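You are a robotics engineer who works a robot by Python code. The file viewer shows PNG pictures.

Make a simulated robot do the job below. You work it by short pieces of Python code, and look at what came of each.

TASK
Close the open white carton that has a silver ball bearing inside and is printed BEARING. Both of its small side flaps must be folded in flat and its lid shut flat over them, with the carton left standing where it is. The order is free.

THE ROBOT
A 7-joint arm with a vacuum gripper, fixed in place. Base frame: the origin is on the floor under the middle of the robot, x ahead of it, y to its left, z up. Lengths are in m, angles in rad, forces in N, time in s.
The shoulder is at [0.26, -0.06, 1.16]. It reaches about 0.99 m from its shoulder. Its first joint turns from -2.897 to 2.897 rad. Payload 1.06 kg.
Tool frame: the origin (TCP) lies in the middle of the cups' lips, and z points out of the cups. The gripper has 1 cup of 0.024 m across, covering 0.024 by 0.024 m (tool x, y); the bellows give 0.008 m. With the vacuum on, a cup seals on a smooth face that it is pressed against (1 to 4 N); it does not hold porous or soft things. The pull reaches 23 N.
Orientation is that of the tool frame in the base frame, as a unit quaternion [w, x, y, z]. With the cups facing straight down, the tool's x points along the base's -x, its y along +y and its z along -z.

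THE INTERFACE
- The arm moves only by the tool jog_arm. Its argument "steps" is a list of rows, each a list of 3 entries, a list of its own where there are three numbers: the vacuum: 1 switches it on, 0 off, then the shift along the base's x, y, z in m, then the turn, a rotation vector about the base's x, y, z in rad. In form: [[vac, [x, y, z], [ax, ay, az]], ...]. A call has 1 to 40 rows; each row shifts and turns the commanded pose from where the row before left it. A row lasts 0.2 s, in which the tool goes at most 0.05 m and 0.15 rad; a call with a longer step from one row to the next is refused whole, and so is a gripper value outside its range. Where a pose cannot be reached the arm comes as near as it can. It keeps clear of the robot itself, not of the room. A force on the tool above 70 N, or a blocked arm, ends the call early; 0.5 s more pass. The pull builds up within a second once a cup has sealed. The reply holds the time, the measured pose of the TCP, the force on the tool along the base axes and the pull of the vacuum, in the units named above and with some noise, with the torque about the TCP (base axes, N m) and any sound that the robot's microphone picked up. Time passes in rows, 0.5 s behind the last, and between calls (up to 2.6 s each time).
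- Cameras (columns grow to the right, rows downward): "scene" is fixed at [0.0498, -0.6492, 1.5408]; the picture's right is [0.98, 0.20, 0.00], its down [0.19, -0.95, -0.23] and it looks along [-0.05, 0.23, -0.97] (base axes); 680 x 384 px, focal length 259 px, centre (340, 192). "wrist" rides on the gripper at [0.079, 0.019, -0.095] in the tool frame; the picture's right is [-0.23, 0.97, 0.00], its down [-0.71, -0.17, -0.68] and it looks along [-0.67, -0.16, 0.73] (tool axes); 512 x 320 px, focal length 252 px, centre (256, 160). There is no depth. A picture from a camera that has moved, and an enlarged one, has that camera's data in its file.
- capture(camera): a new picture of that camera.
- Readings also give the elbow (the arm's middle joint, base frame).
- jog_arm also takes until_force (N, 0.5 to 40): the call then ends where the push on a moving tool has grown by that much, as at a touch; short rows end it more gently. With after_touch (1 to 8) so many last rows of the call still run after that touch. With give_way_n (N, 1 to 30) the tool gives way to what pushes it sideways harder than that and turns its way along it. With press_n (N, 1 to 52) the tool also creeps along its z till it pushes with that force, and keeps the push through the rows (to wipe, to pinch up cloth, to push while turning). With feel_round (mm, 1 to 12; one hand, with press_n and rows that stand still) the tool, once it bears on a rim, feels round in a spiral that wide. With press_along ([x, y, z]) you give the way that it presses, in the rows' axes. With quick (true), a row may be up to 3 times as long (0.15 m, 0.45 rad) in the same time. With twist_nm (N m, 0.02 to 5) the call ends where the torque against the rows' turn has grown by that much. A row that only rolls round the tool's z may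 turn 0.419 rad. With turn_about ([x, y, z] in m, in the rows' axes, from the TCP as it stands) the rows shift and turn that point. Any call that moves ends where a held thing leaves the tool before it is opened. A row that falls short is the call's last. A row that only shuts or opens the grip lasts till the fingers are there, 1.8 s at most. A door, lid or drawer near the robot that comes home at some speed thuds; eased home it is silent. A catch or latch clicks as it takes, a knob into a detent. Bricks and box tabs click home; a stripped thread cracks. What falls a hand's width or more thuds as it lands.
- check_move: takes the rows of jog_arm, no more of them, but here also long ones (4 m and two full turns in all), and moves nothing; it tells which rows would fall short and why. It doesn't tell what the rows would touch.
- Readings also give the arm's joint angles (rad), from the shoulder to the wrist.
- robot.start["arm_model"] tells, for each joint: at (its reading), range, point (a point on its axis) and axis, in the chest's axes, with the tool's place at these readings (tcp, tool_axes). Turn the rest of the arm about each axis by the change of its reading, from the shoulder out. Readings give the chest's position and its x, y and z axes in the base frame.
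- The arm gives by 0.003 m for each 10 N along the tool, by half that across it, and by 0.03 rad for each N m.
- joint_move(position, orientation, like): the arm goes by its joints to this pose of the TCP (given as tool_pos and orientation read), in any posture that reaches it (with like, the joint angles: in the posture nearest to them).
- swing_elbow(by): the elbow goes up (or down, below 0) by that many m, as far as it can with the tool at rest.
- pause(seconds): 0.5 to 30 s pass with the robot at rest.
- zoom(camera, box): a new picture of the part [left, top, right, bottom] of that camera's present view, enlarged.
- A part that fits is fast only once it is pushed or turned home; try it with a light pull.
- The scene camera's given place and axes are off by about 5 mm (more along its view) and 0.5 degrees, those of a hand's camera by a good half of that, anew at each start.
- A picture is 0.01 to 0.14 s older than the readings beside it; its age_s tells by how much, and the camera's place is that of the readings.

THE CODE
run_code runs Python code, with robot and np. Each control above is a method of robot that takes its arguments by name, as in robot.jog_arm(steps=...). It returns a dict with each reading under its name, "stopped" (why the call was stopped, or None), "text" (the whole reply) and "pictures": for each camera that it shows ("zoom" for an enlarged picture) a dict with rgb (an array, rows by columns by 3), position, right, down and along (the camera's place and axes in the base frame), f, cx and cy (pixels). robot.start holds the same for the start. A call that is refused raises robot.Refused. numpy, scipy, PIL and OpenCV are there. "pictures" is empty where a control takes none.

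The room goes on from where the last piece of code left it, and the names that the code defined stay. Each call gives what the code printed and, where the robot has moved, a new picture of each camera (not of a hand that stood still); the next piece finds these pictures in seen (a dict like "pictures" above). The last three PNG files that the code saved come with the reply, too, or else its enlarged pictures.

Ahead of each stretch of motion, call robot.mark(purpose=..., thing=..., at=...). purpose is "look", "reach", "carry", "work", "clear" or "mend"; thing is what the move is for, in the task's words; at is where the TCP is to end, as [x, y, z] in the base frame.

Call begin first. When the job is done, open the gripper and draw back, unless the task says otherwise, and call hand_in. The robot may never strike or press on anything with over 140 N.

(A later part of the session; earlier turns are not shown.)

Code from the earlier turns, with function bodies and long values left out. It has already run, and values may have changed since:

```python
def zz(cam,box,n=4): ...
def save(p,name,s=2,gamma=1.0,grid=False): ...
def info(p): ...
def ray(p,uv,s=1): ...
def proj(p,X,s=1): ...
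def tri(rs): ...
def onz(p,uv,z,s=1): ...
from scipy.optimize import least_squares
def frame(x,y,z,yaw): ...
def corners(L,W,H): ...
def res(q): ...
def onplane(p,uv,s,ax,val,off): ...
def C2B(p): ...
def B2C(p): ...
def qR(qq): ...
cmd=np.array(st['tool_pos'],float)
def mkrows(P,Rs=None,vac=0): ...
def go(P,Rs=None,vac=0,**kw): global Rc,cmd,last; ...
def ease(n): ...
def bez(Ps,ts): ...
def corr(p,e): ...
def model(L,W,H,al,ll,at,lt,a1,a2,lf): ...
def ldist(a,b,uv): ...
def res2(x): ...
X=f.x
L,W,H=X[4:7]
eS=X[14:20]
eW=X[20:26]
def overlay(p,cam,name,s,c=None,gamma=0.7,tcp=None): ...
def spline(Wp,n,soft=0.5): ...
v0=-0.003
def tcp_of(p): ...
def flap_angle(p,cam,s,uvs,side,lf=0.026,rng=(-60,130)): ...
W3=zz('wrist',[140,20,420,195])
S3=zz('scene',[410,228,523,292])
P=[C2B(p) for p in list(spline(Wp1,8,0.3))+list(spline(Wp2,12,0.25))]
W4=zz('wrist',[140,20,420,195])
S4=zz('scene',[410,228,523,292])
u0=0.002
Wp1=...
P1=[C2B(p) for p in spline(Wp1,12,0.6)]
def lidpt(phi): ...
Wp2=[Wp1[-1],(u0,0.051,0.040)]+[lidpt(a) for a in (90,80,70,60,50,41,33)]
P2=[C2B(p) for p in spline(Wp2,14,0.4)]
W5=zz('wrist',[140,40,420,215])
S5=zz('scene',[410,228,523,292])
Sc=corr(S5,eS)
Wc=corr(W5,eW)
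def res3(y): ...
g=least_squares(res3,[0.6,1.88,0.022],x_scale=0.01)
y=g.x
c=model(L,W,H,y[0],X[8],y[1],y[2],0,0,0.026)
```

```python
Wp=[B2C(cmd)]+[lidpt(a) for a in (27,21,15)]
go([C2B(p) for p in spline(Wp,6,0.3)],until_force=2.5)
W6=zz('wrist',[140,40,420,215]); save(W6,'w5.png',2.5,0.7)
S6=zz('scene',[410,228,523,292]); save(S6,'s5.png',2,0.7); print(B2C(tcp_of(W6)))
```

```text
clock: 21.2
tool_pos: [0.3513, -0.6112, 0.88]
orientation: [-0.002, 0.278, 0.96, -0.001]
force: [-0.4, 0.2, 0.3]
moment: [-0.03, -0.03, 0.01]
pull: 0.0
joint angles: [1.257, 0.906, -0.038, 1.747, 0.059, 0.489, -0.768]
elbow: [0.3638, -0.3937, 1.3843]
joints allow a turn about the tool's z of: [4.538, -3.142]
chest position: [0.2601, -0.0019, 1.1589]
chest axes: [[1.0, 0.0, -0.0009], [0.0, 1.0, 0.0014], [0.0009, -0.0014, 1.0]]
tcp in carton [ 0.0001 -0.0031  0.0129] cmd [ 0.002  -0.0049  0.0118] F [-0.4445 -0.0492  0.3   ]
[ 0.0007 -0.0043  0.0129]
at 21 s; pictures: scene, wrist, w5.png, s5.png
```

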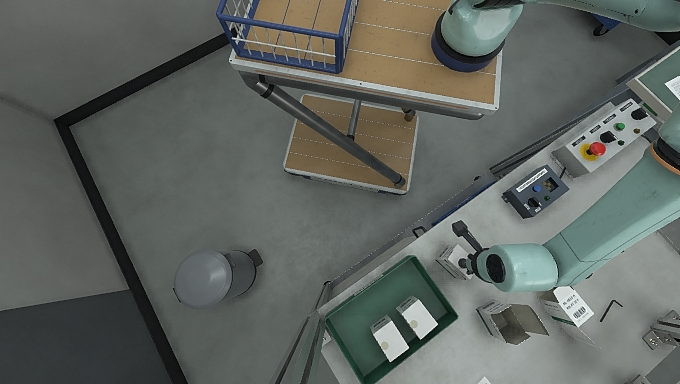

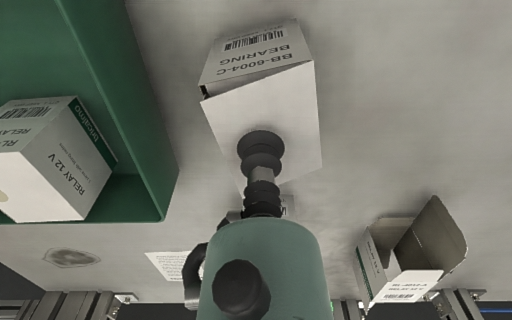

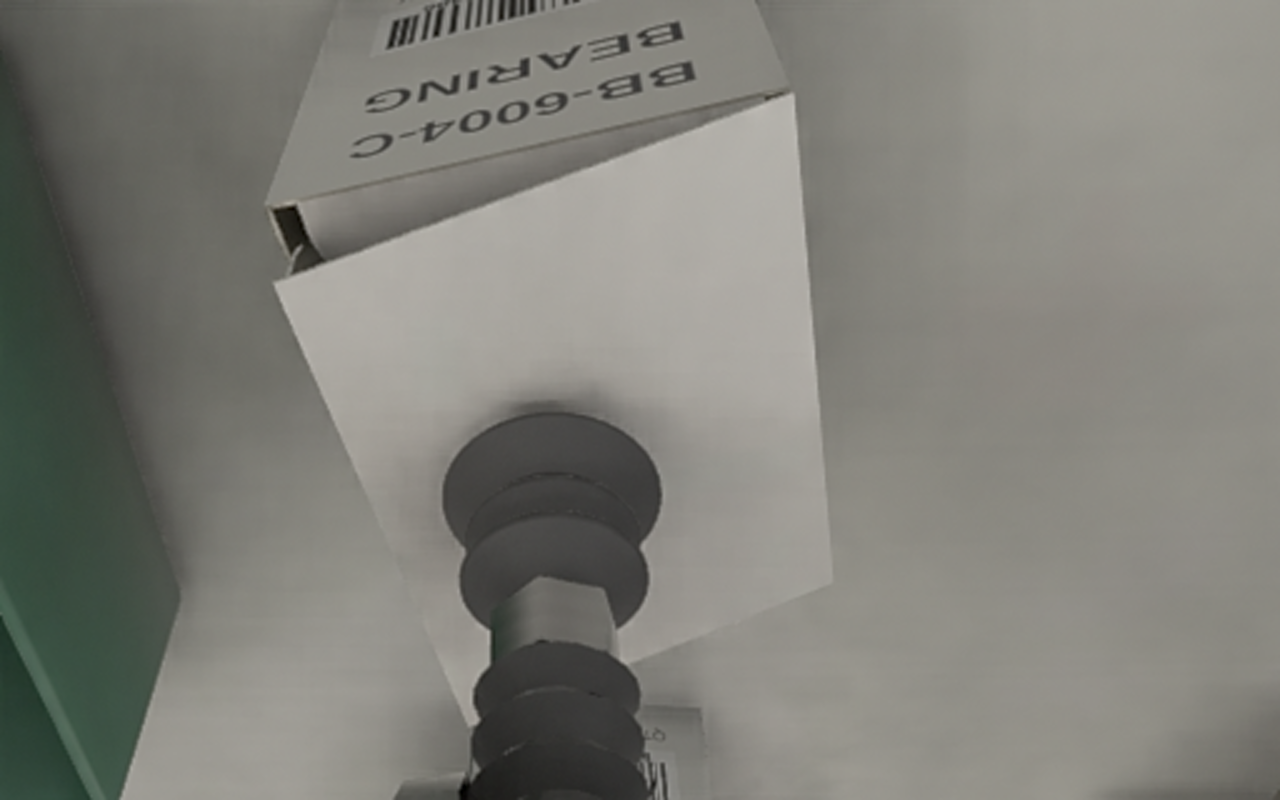

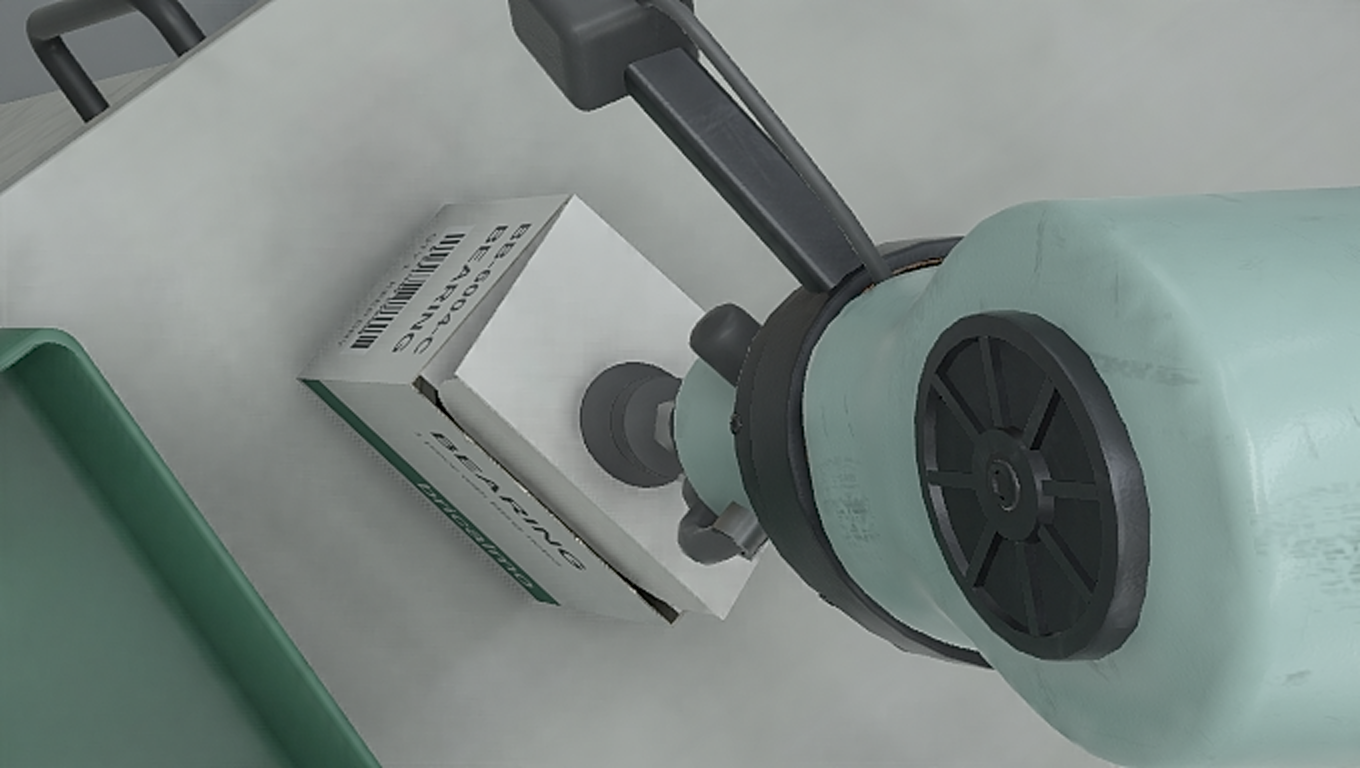

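```python
Wp=[B2C(cmd),(u0,-0.0075,0.006),(u0,-0.009,0.001),(u0,-0.009,-0.004)]
P=[C2B(p) for p in spline(Wp,11,0.1)]
robot.mark(purpose='work',thing='lid of the BEARING carton',at=C2B((u0,-0.009,-0.001)).tolist())
go(P,until_force=4)
W7=zz('wrist',[140,40,420,215]); save(W7,'w5.png',2.5,0.7)
S7=zz('scene',[410,228,523,292]); save(S7,'s5.png',2,0.7); print(B2C(tcp_of(W7)))
```

```text
clock: 23.8
tool_pos: [0.3489, -0.6142, 0.8656]
orientation: [-0.003, 0.278, 0.96, -0.002]
force: [-0.7, -0.3, 2.6]
moment: [-0.01, -0.05, 0.03]
pull: 0.1
joint angles: [1.264, 0.939, -0.037, 1.728, 0.056, 0.473, -0.771]
elbow: [0.3675, -0.4, 1.374]
joints allow a turn about the tool's z of: [4.538, -3.142]
chest position: [0.2601, -0.0018, 1.159]
chest axes: [[1.0, 0.0, -0.0008], [0.0, 1.0, 0.0013], [0.0008, -0.0013, 1.0]]
tcp in carton [-0.0002 -0.0069 -0.0015] cmd [ 0.002 -0.009 -0.004] F [-0.425 -0.632  2.6  ]
[ 0.0008 -0.01   -0.0016]
at 24 s; pictures: scene, wrist, w5.png, s5.png
```

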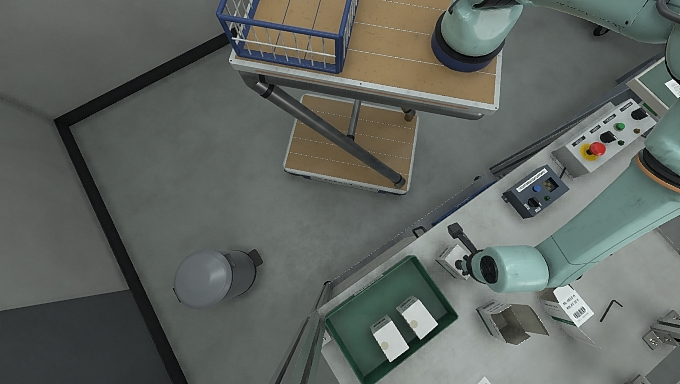

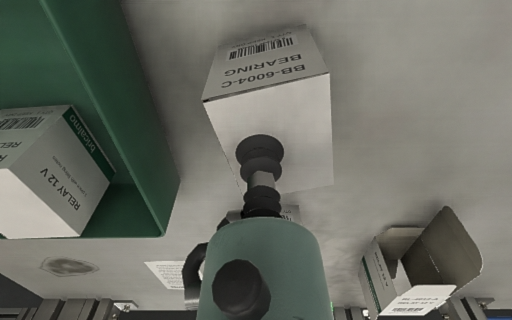

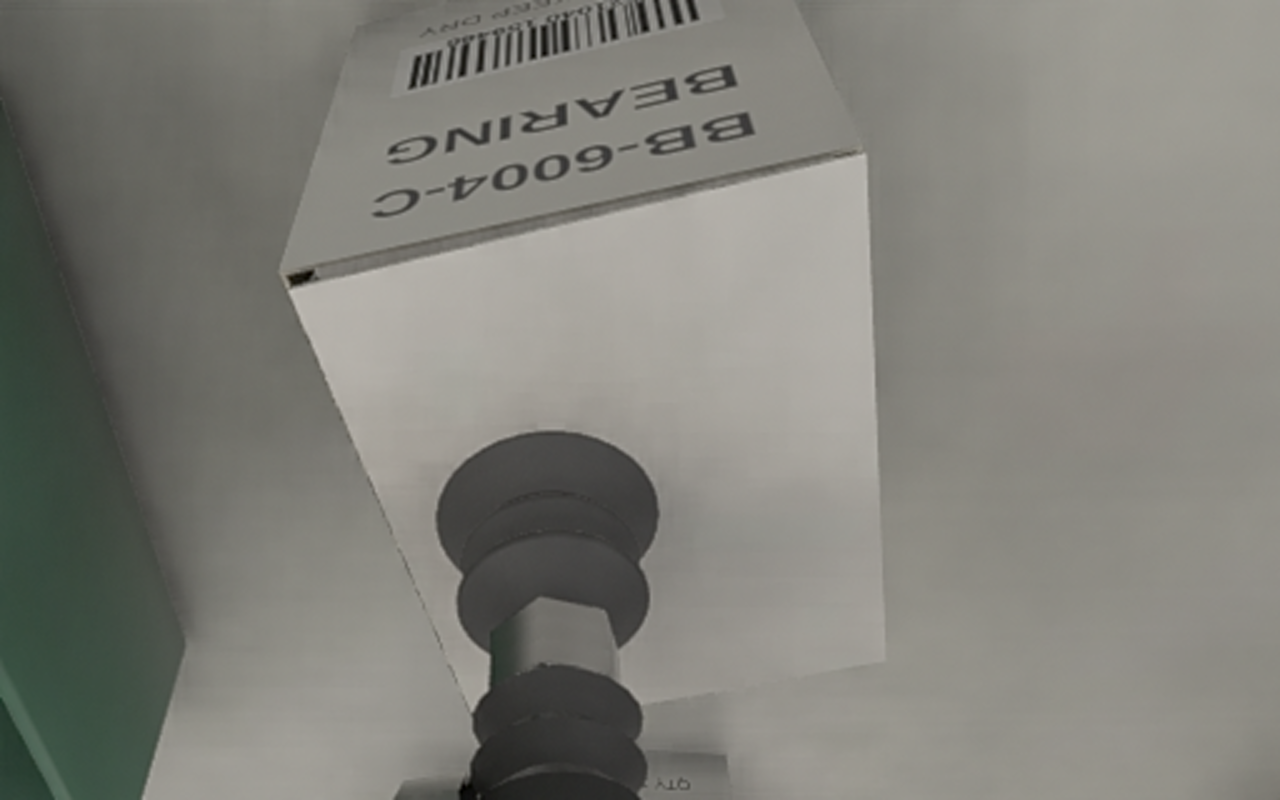

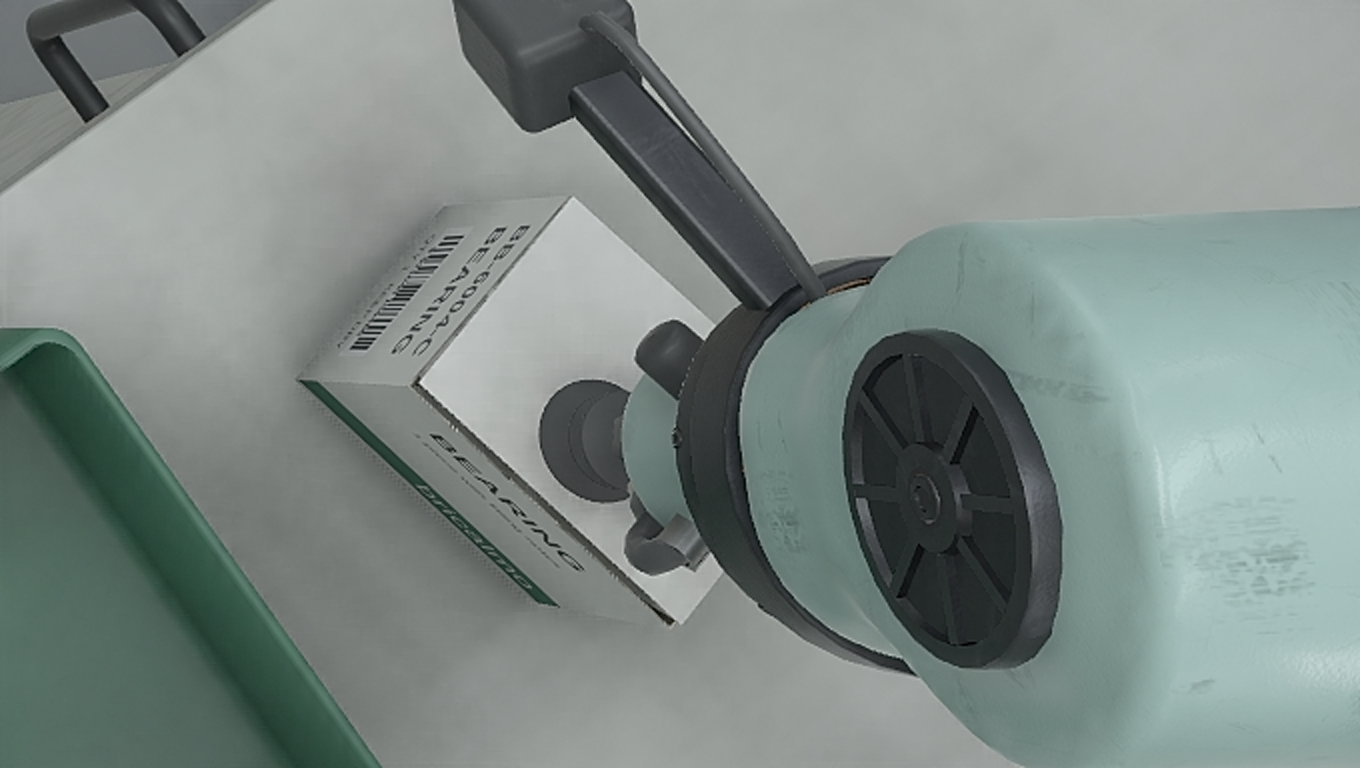

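```python
W7b=zz('wrist',[190,70,275,123]); save(W7b,'w7b.png',2.5,0.7)
W7c=zz('wrist',[265,50,350,103]); save(W7c,'w7c.png',2.5,0.7)
W7d=zz('wrist',[0,110,130,240]); save(W7d,'w7d.png',2.5,0.7)
Wc=corr(W7,eW)
for uv in [(279,272),(289,291),(863,149),(866,154)]:
    print(onplane(Wc,uv,2.5,0,-L/2,0))
print(last.keys())
```

```text
[-0.0344 -0.0277 -0.0011]
[-0.0344 -0.026   0.0029]
[-0.0344  0.0262 -0.0003]
[-0.0344  0.0263  0.0007]
dict_keys(['stopped', 'text', 'clock', 'tool_pos', 'orientation', 'force', 'moment', 'pull', 'joint angles', 'elbow', "joints allow a turn about the tool's z of", 'chest position', 'chest axes', 'pictures'])
at 24 s; pictures: w7b.png, w7c.png, w7d.png
```

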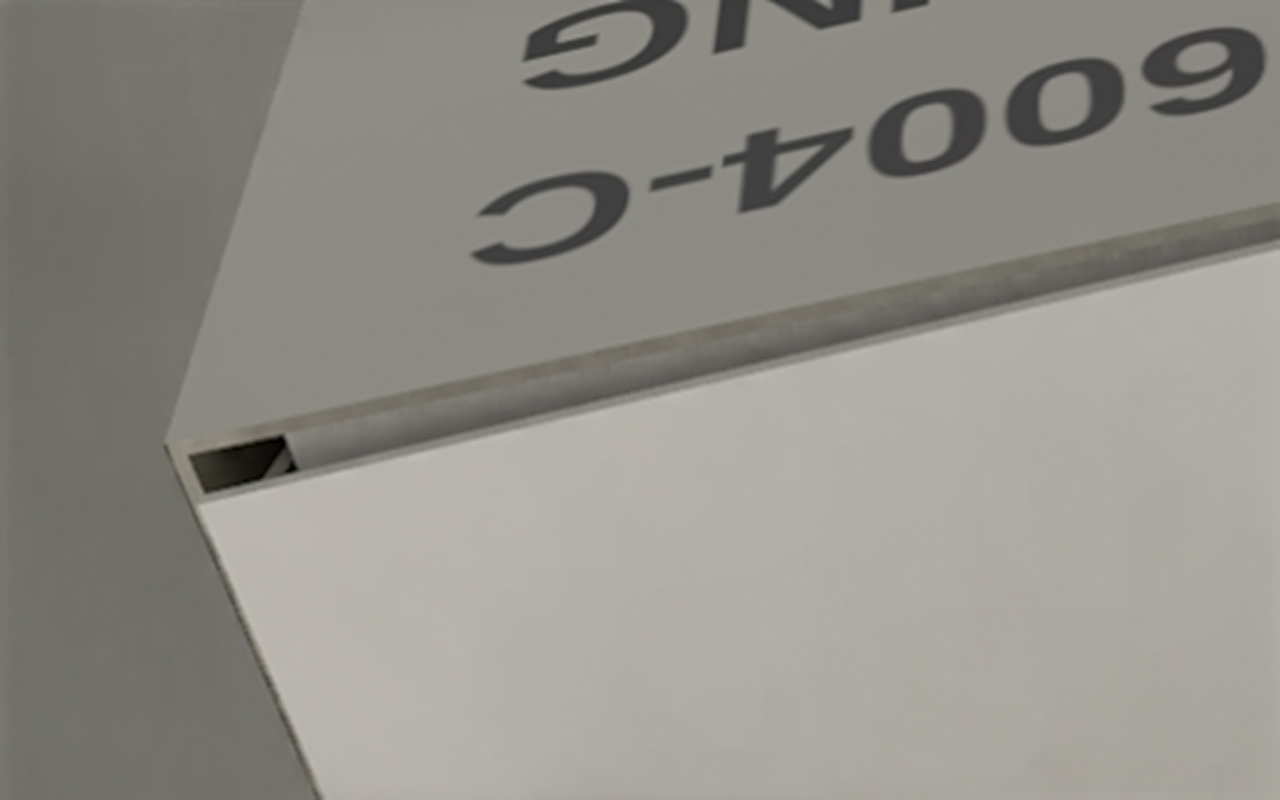

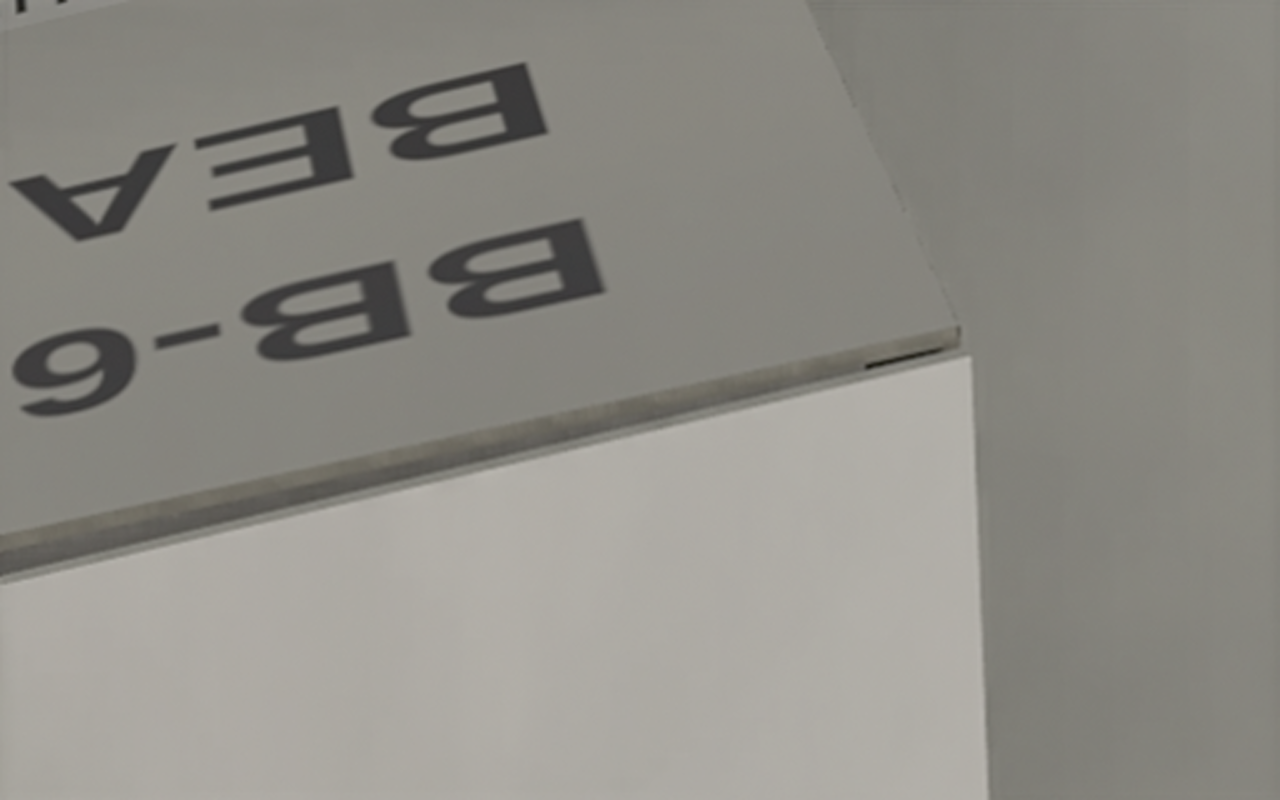

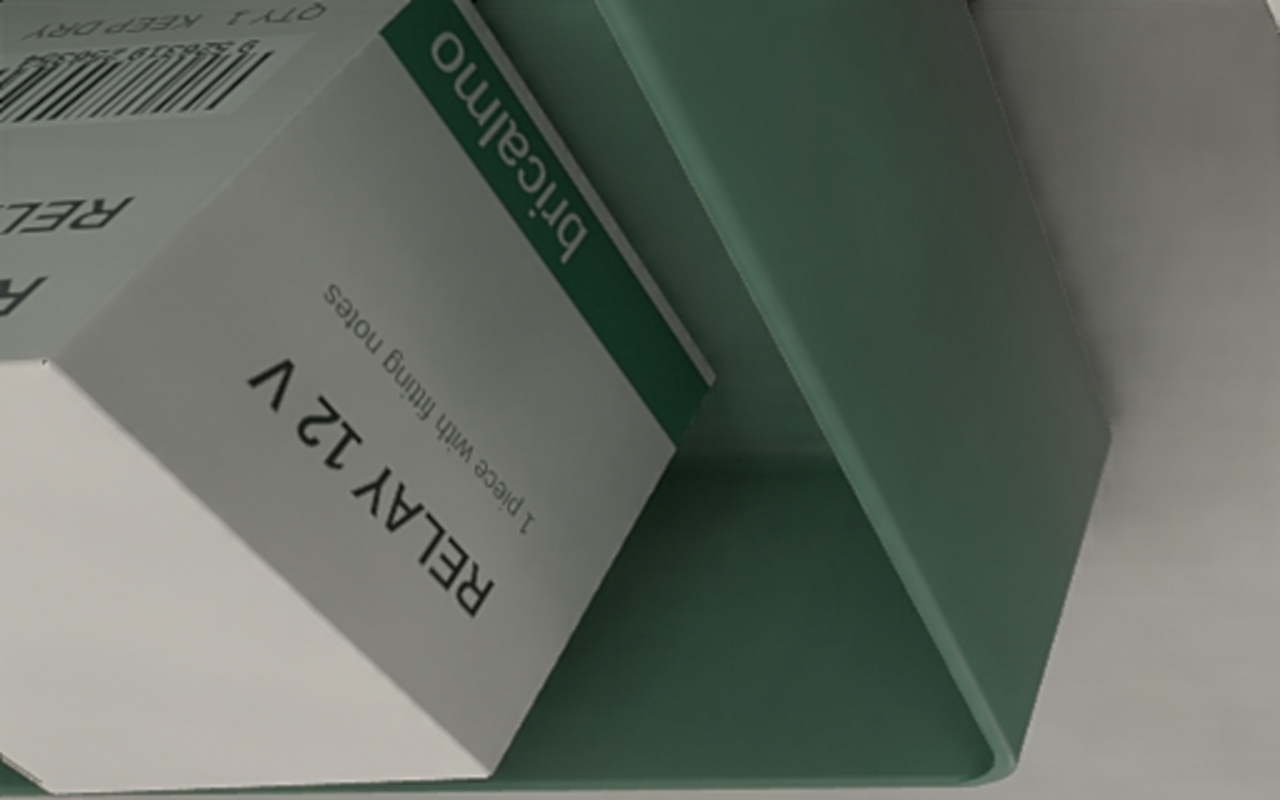

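```python
P=[cmd+np.array([0,0,-0.001*(i+1)]) for i in range(5)]
robot.mark(purpose='work',thing='lid of the BEARING carton',at=P[-1].tolist())
go(P,until_force=4.5)
W8b=zz('wrist',[190,55,345,152]); save(W8b,'w7b.png',2.5,0.7)
S8=zz('scene',[410,228,523,292]); save(S8,'s5.png',2,0.7); print(B2C(tcp_of(W8b)))
```

```text
clock: 25.0
tool_pos: [0.3487, -0.6158, 0.8604]
orientation: [-0.003, 0.278, 0.96, -0.002]
force: [0.8, -0.8, 4.2]
moment: [0.05, 0.03, -0.03]
pull: 0.0
joint angles: [1.267, 0.948, -0.035, 1.726, 0.056, 0.466, -0.773]
elbow: [0.3643, -0.4036, 1.3707]
joints allow a turn about the tool's z of: [4.538, -3.142]
chest position: [0.2601, -0.0019, 1.159]
chest axes: [[1.0, 0.0, -0.0008], [0.0, 1.0, 0.0013], [0.0008, -0.0013, 1.0]]
tcp in carton [ 0.0005 -0.0084 -0.0067] cmd [ 0.002 -0.009 -0.009] F [ 1.1062 -0.2375  4.2   ]
[ 0.001  -0.009  -0.0058]
at 25 s; pictures: scene, wrist, w7b.png, s5.png
```

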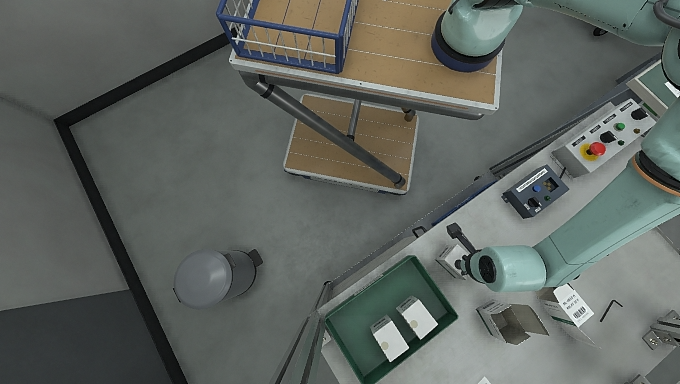

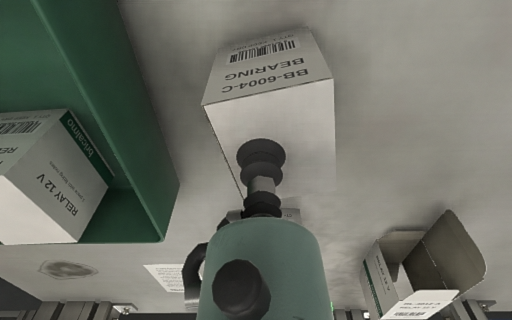

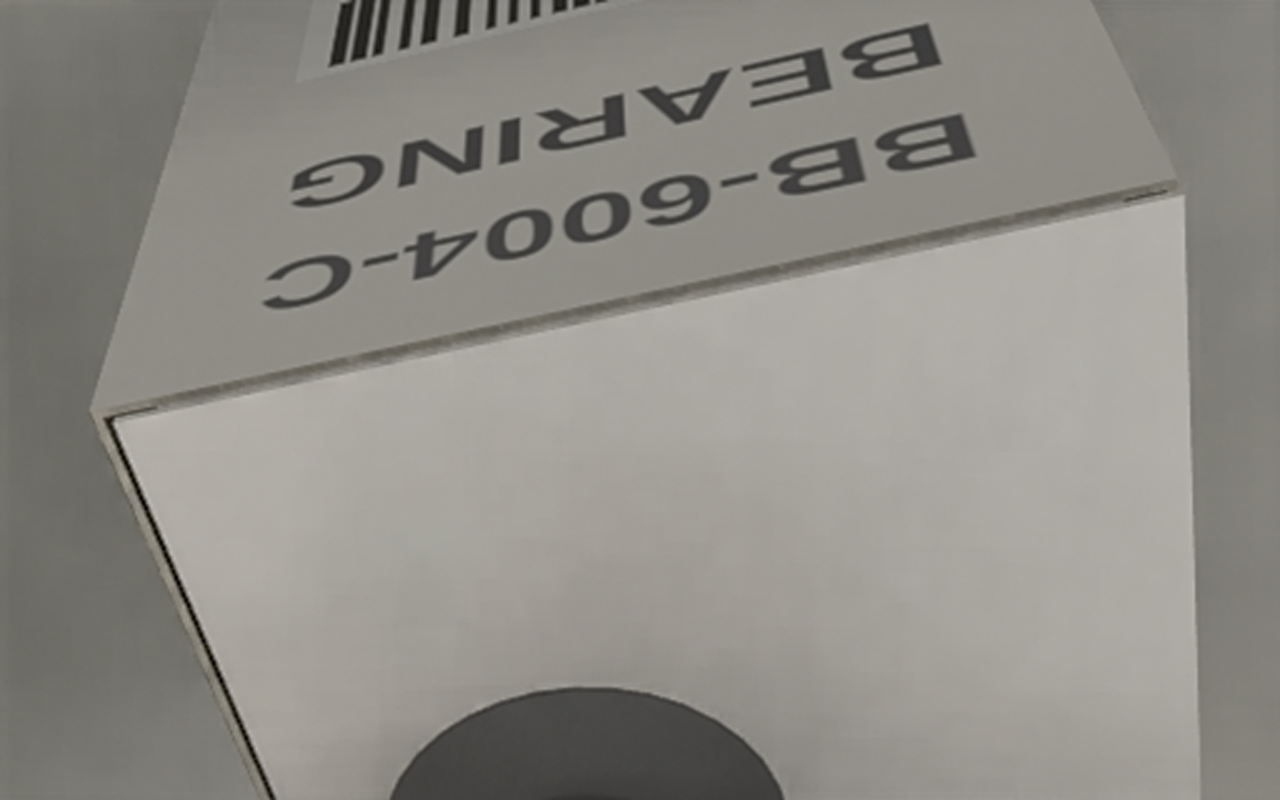

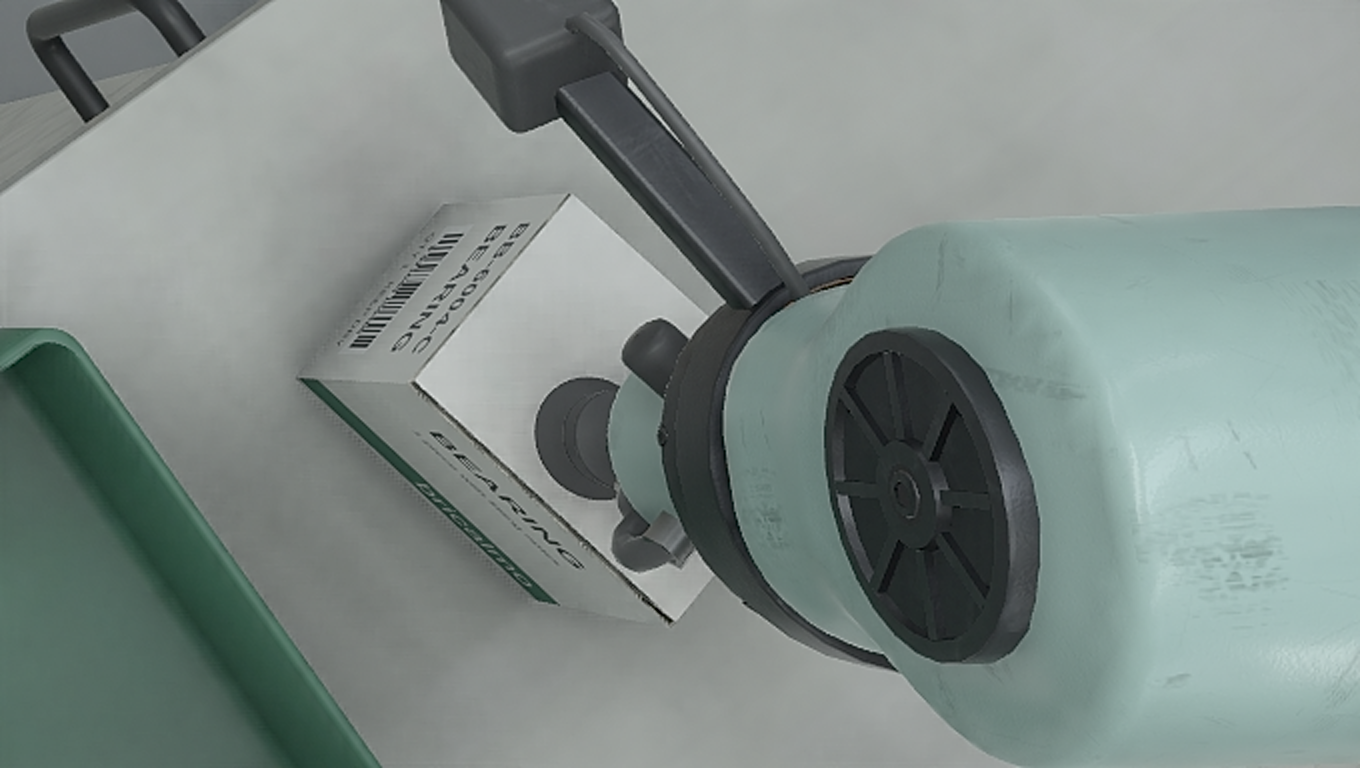

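```python
Wp=[B2C(cmd),(u0,-0.009,0.01),(-0.002,-0.007,0.05),(-0.015,0.0,0.12)]
P=[C2B(p) for p in spline(Wp,8,1.0)]
robot.mark(purpose='clear',thing='BEARING carton',at=P[-1].tolist())
go(P)
W9=zz('wrist',[200,20,360,120]); save(W9,'w9.png',2.5,0.7)
S9=zz('scene',[410,228,523,292]); save(S9,'s9.png',2,0.7)
```

```text
clock: 27.0
tool_pos: [0.3395, -0.5986, 0.9876]
orientation: [-0.003, 0.278, 0.96, -0.002]
force: [0.7, -0.7, 0.0]
moment: [0.01, 0.0, -0.02]
pull: 0.2
joint angles: [1.258, 0.679, -0.054, 1.824, 0.052, 0.637, -0.78]
elbow: [0.3457, -0.3379, 1.4566]
joints allow a turn about the tool's z of: [4.538, -3.142]
chest position: [0.2601, -0.0018, 1.159]
chest axes: [[1.0, 0.0, -0.0008], [0.0, 1.0, 0.0012], [0.0008, -0.0012, 1.0]]
tcp in carton [-0.0166  0.0011  0.1205] cmd [-0.015  0.     0.12 ] F [ 0.9679 -0.2078  0.    ]
at 27 s; pictures: scene, wrist, w9.png, s9.png
```

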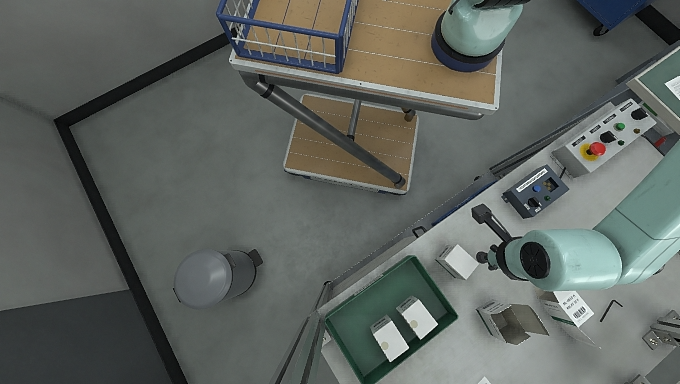

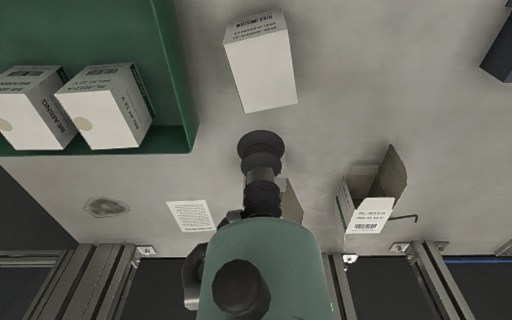

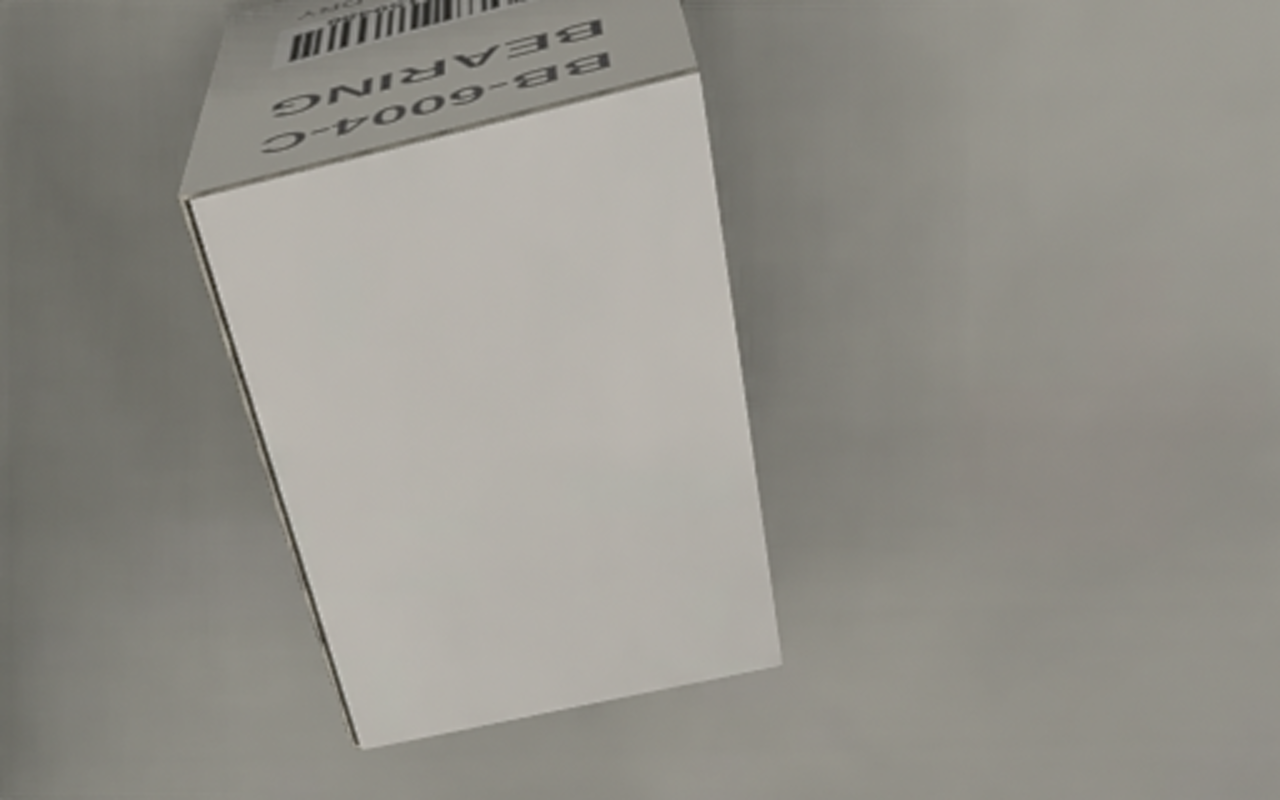

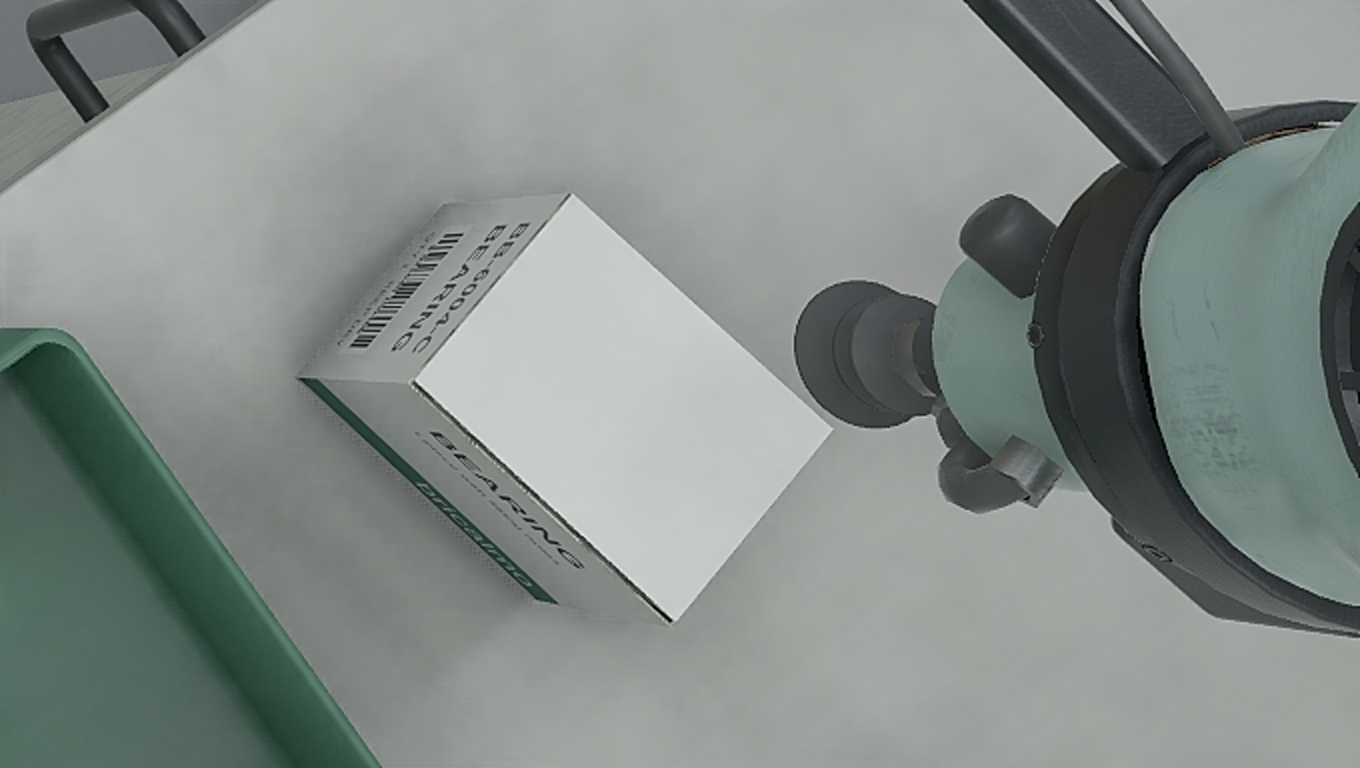

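Request:
hand_in()

```text
Handed in.
```

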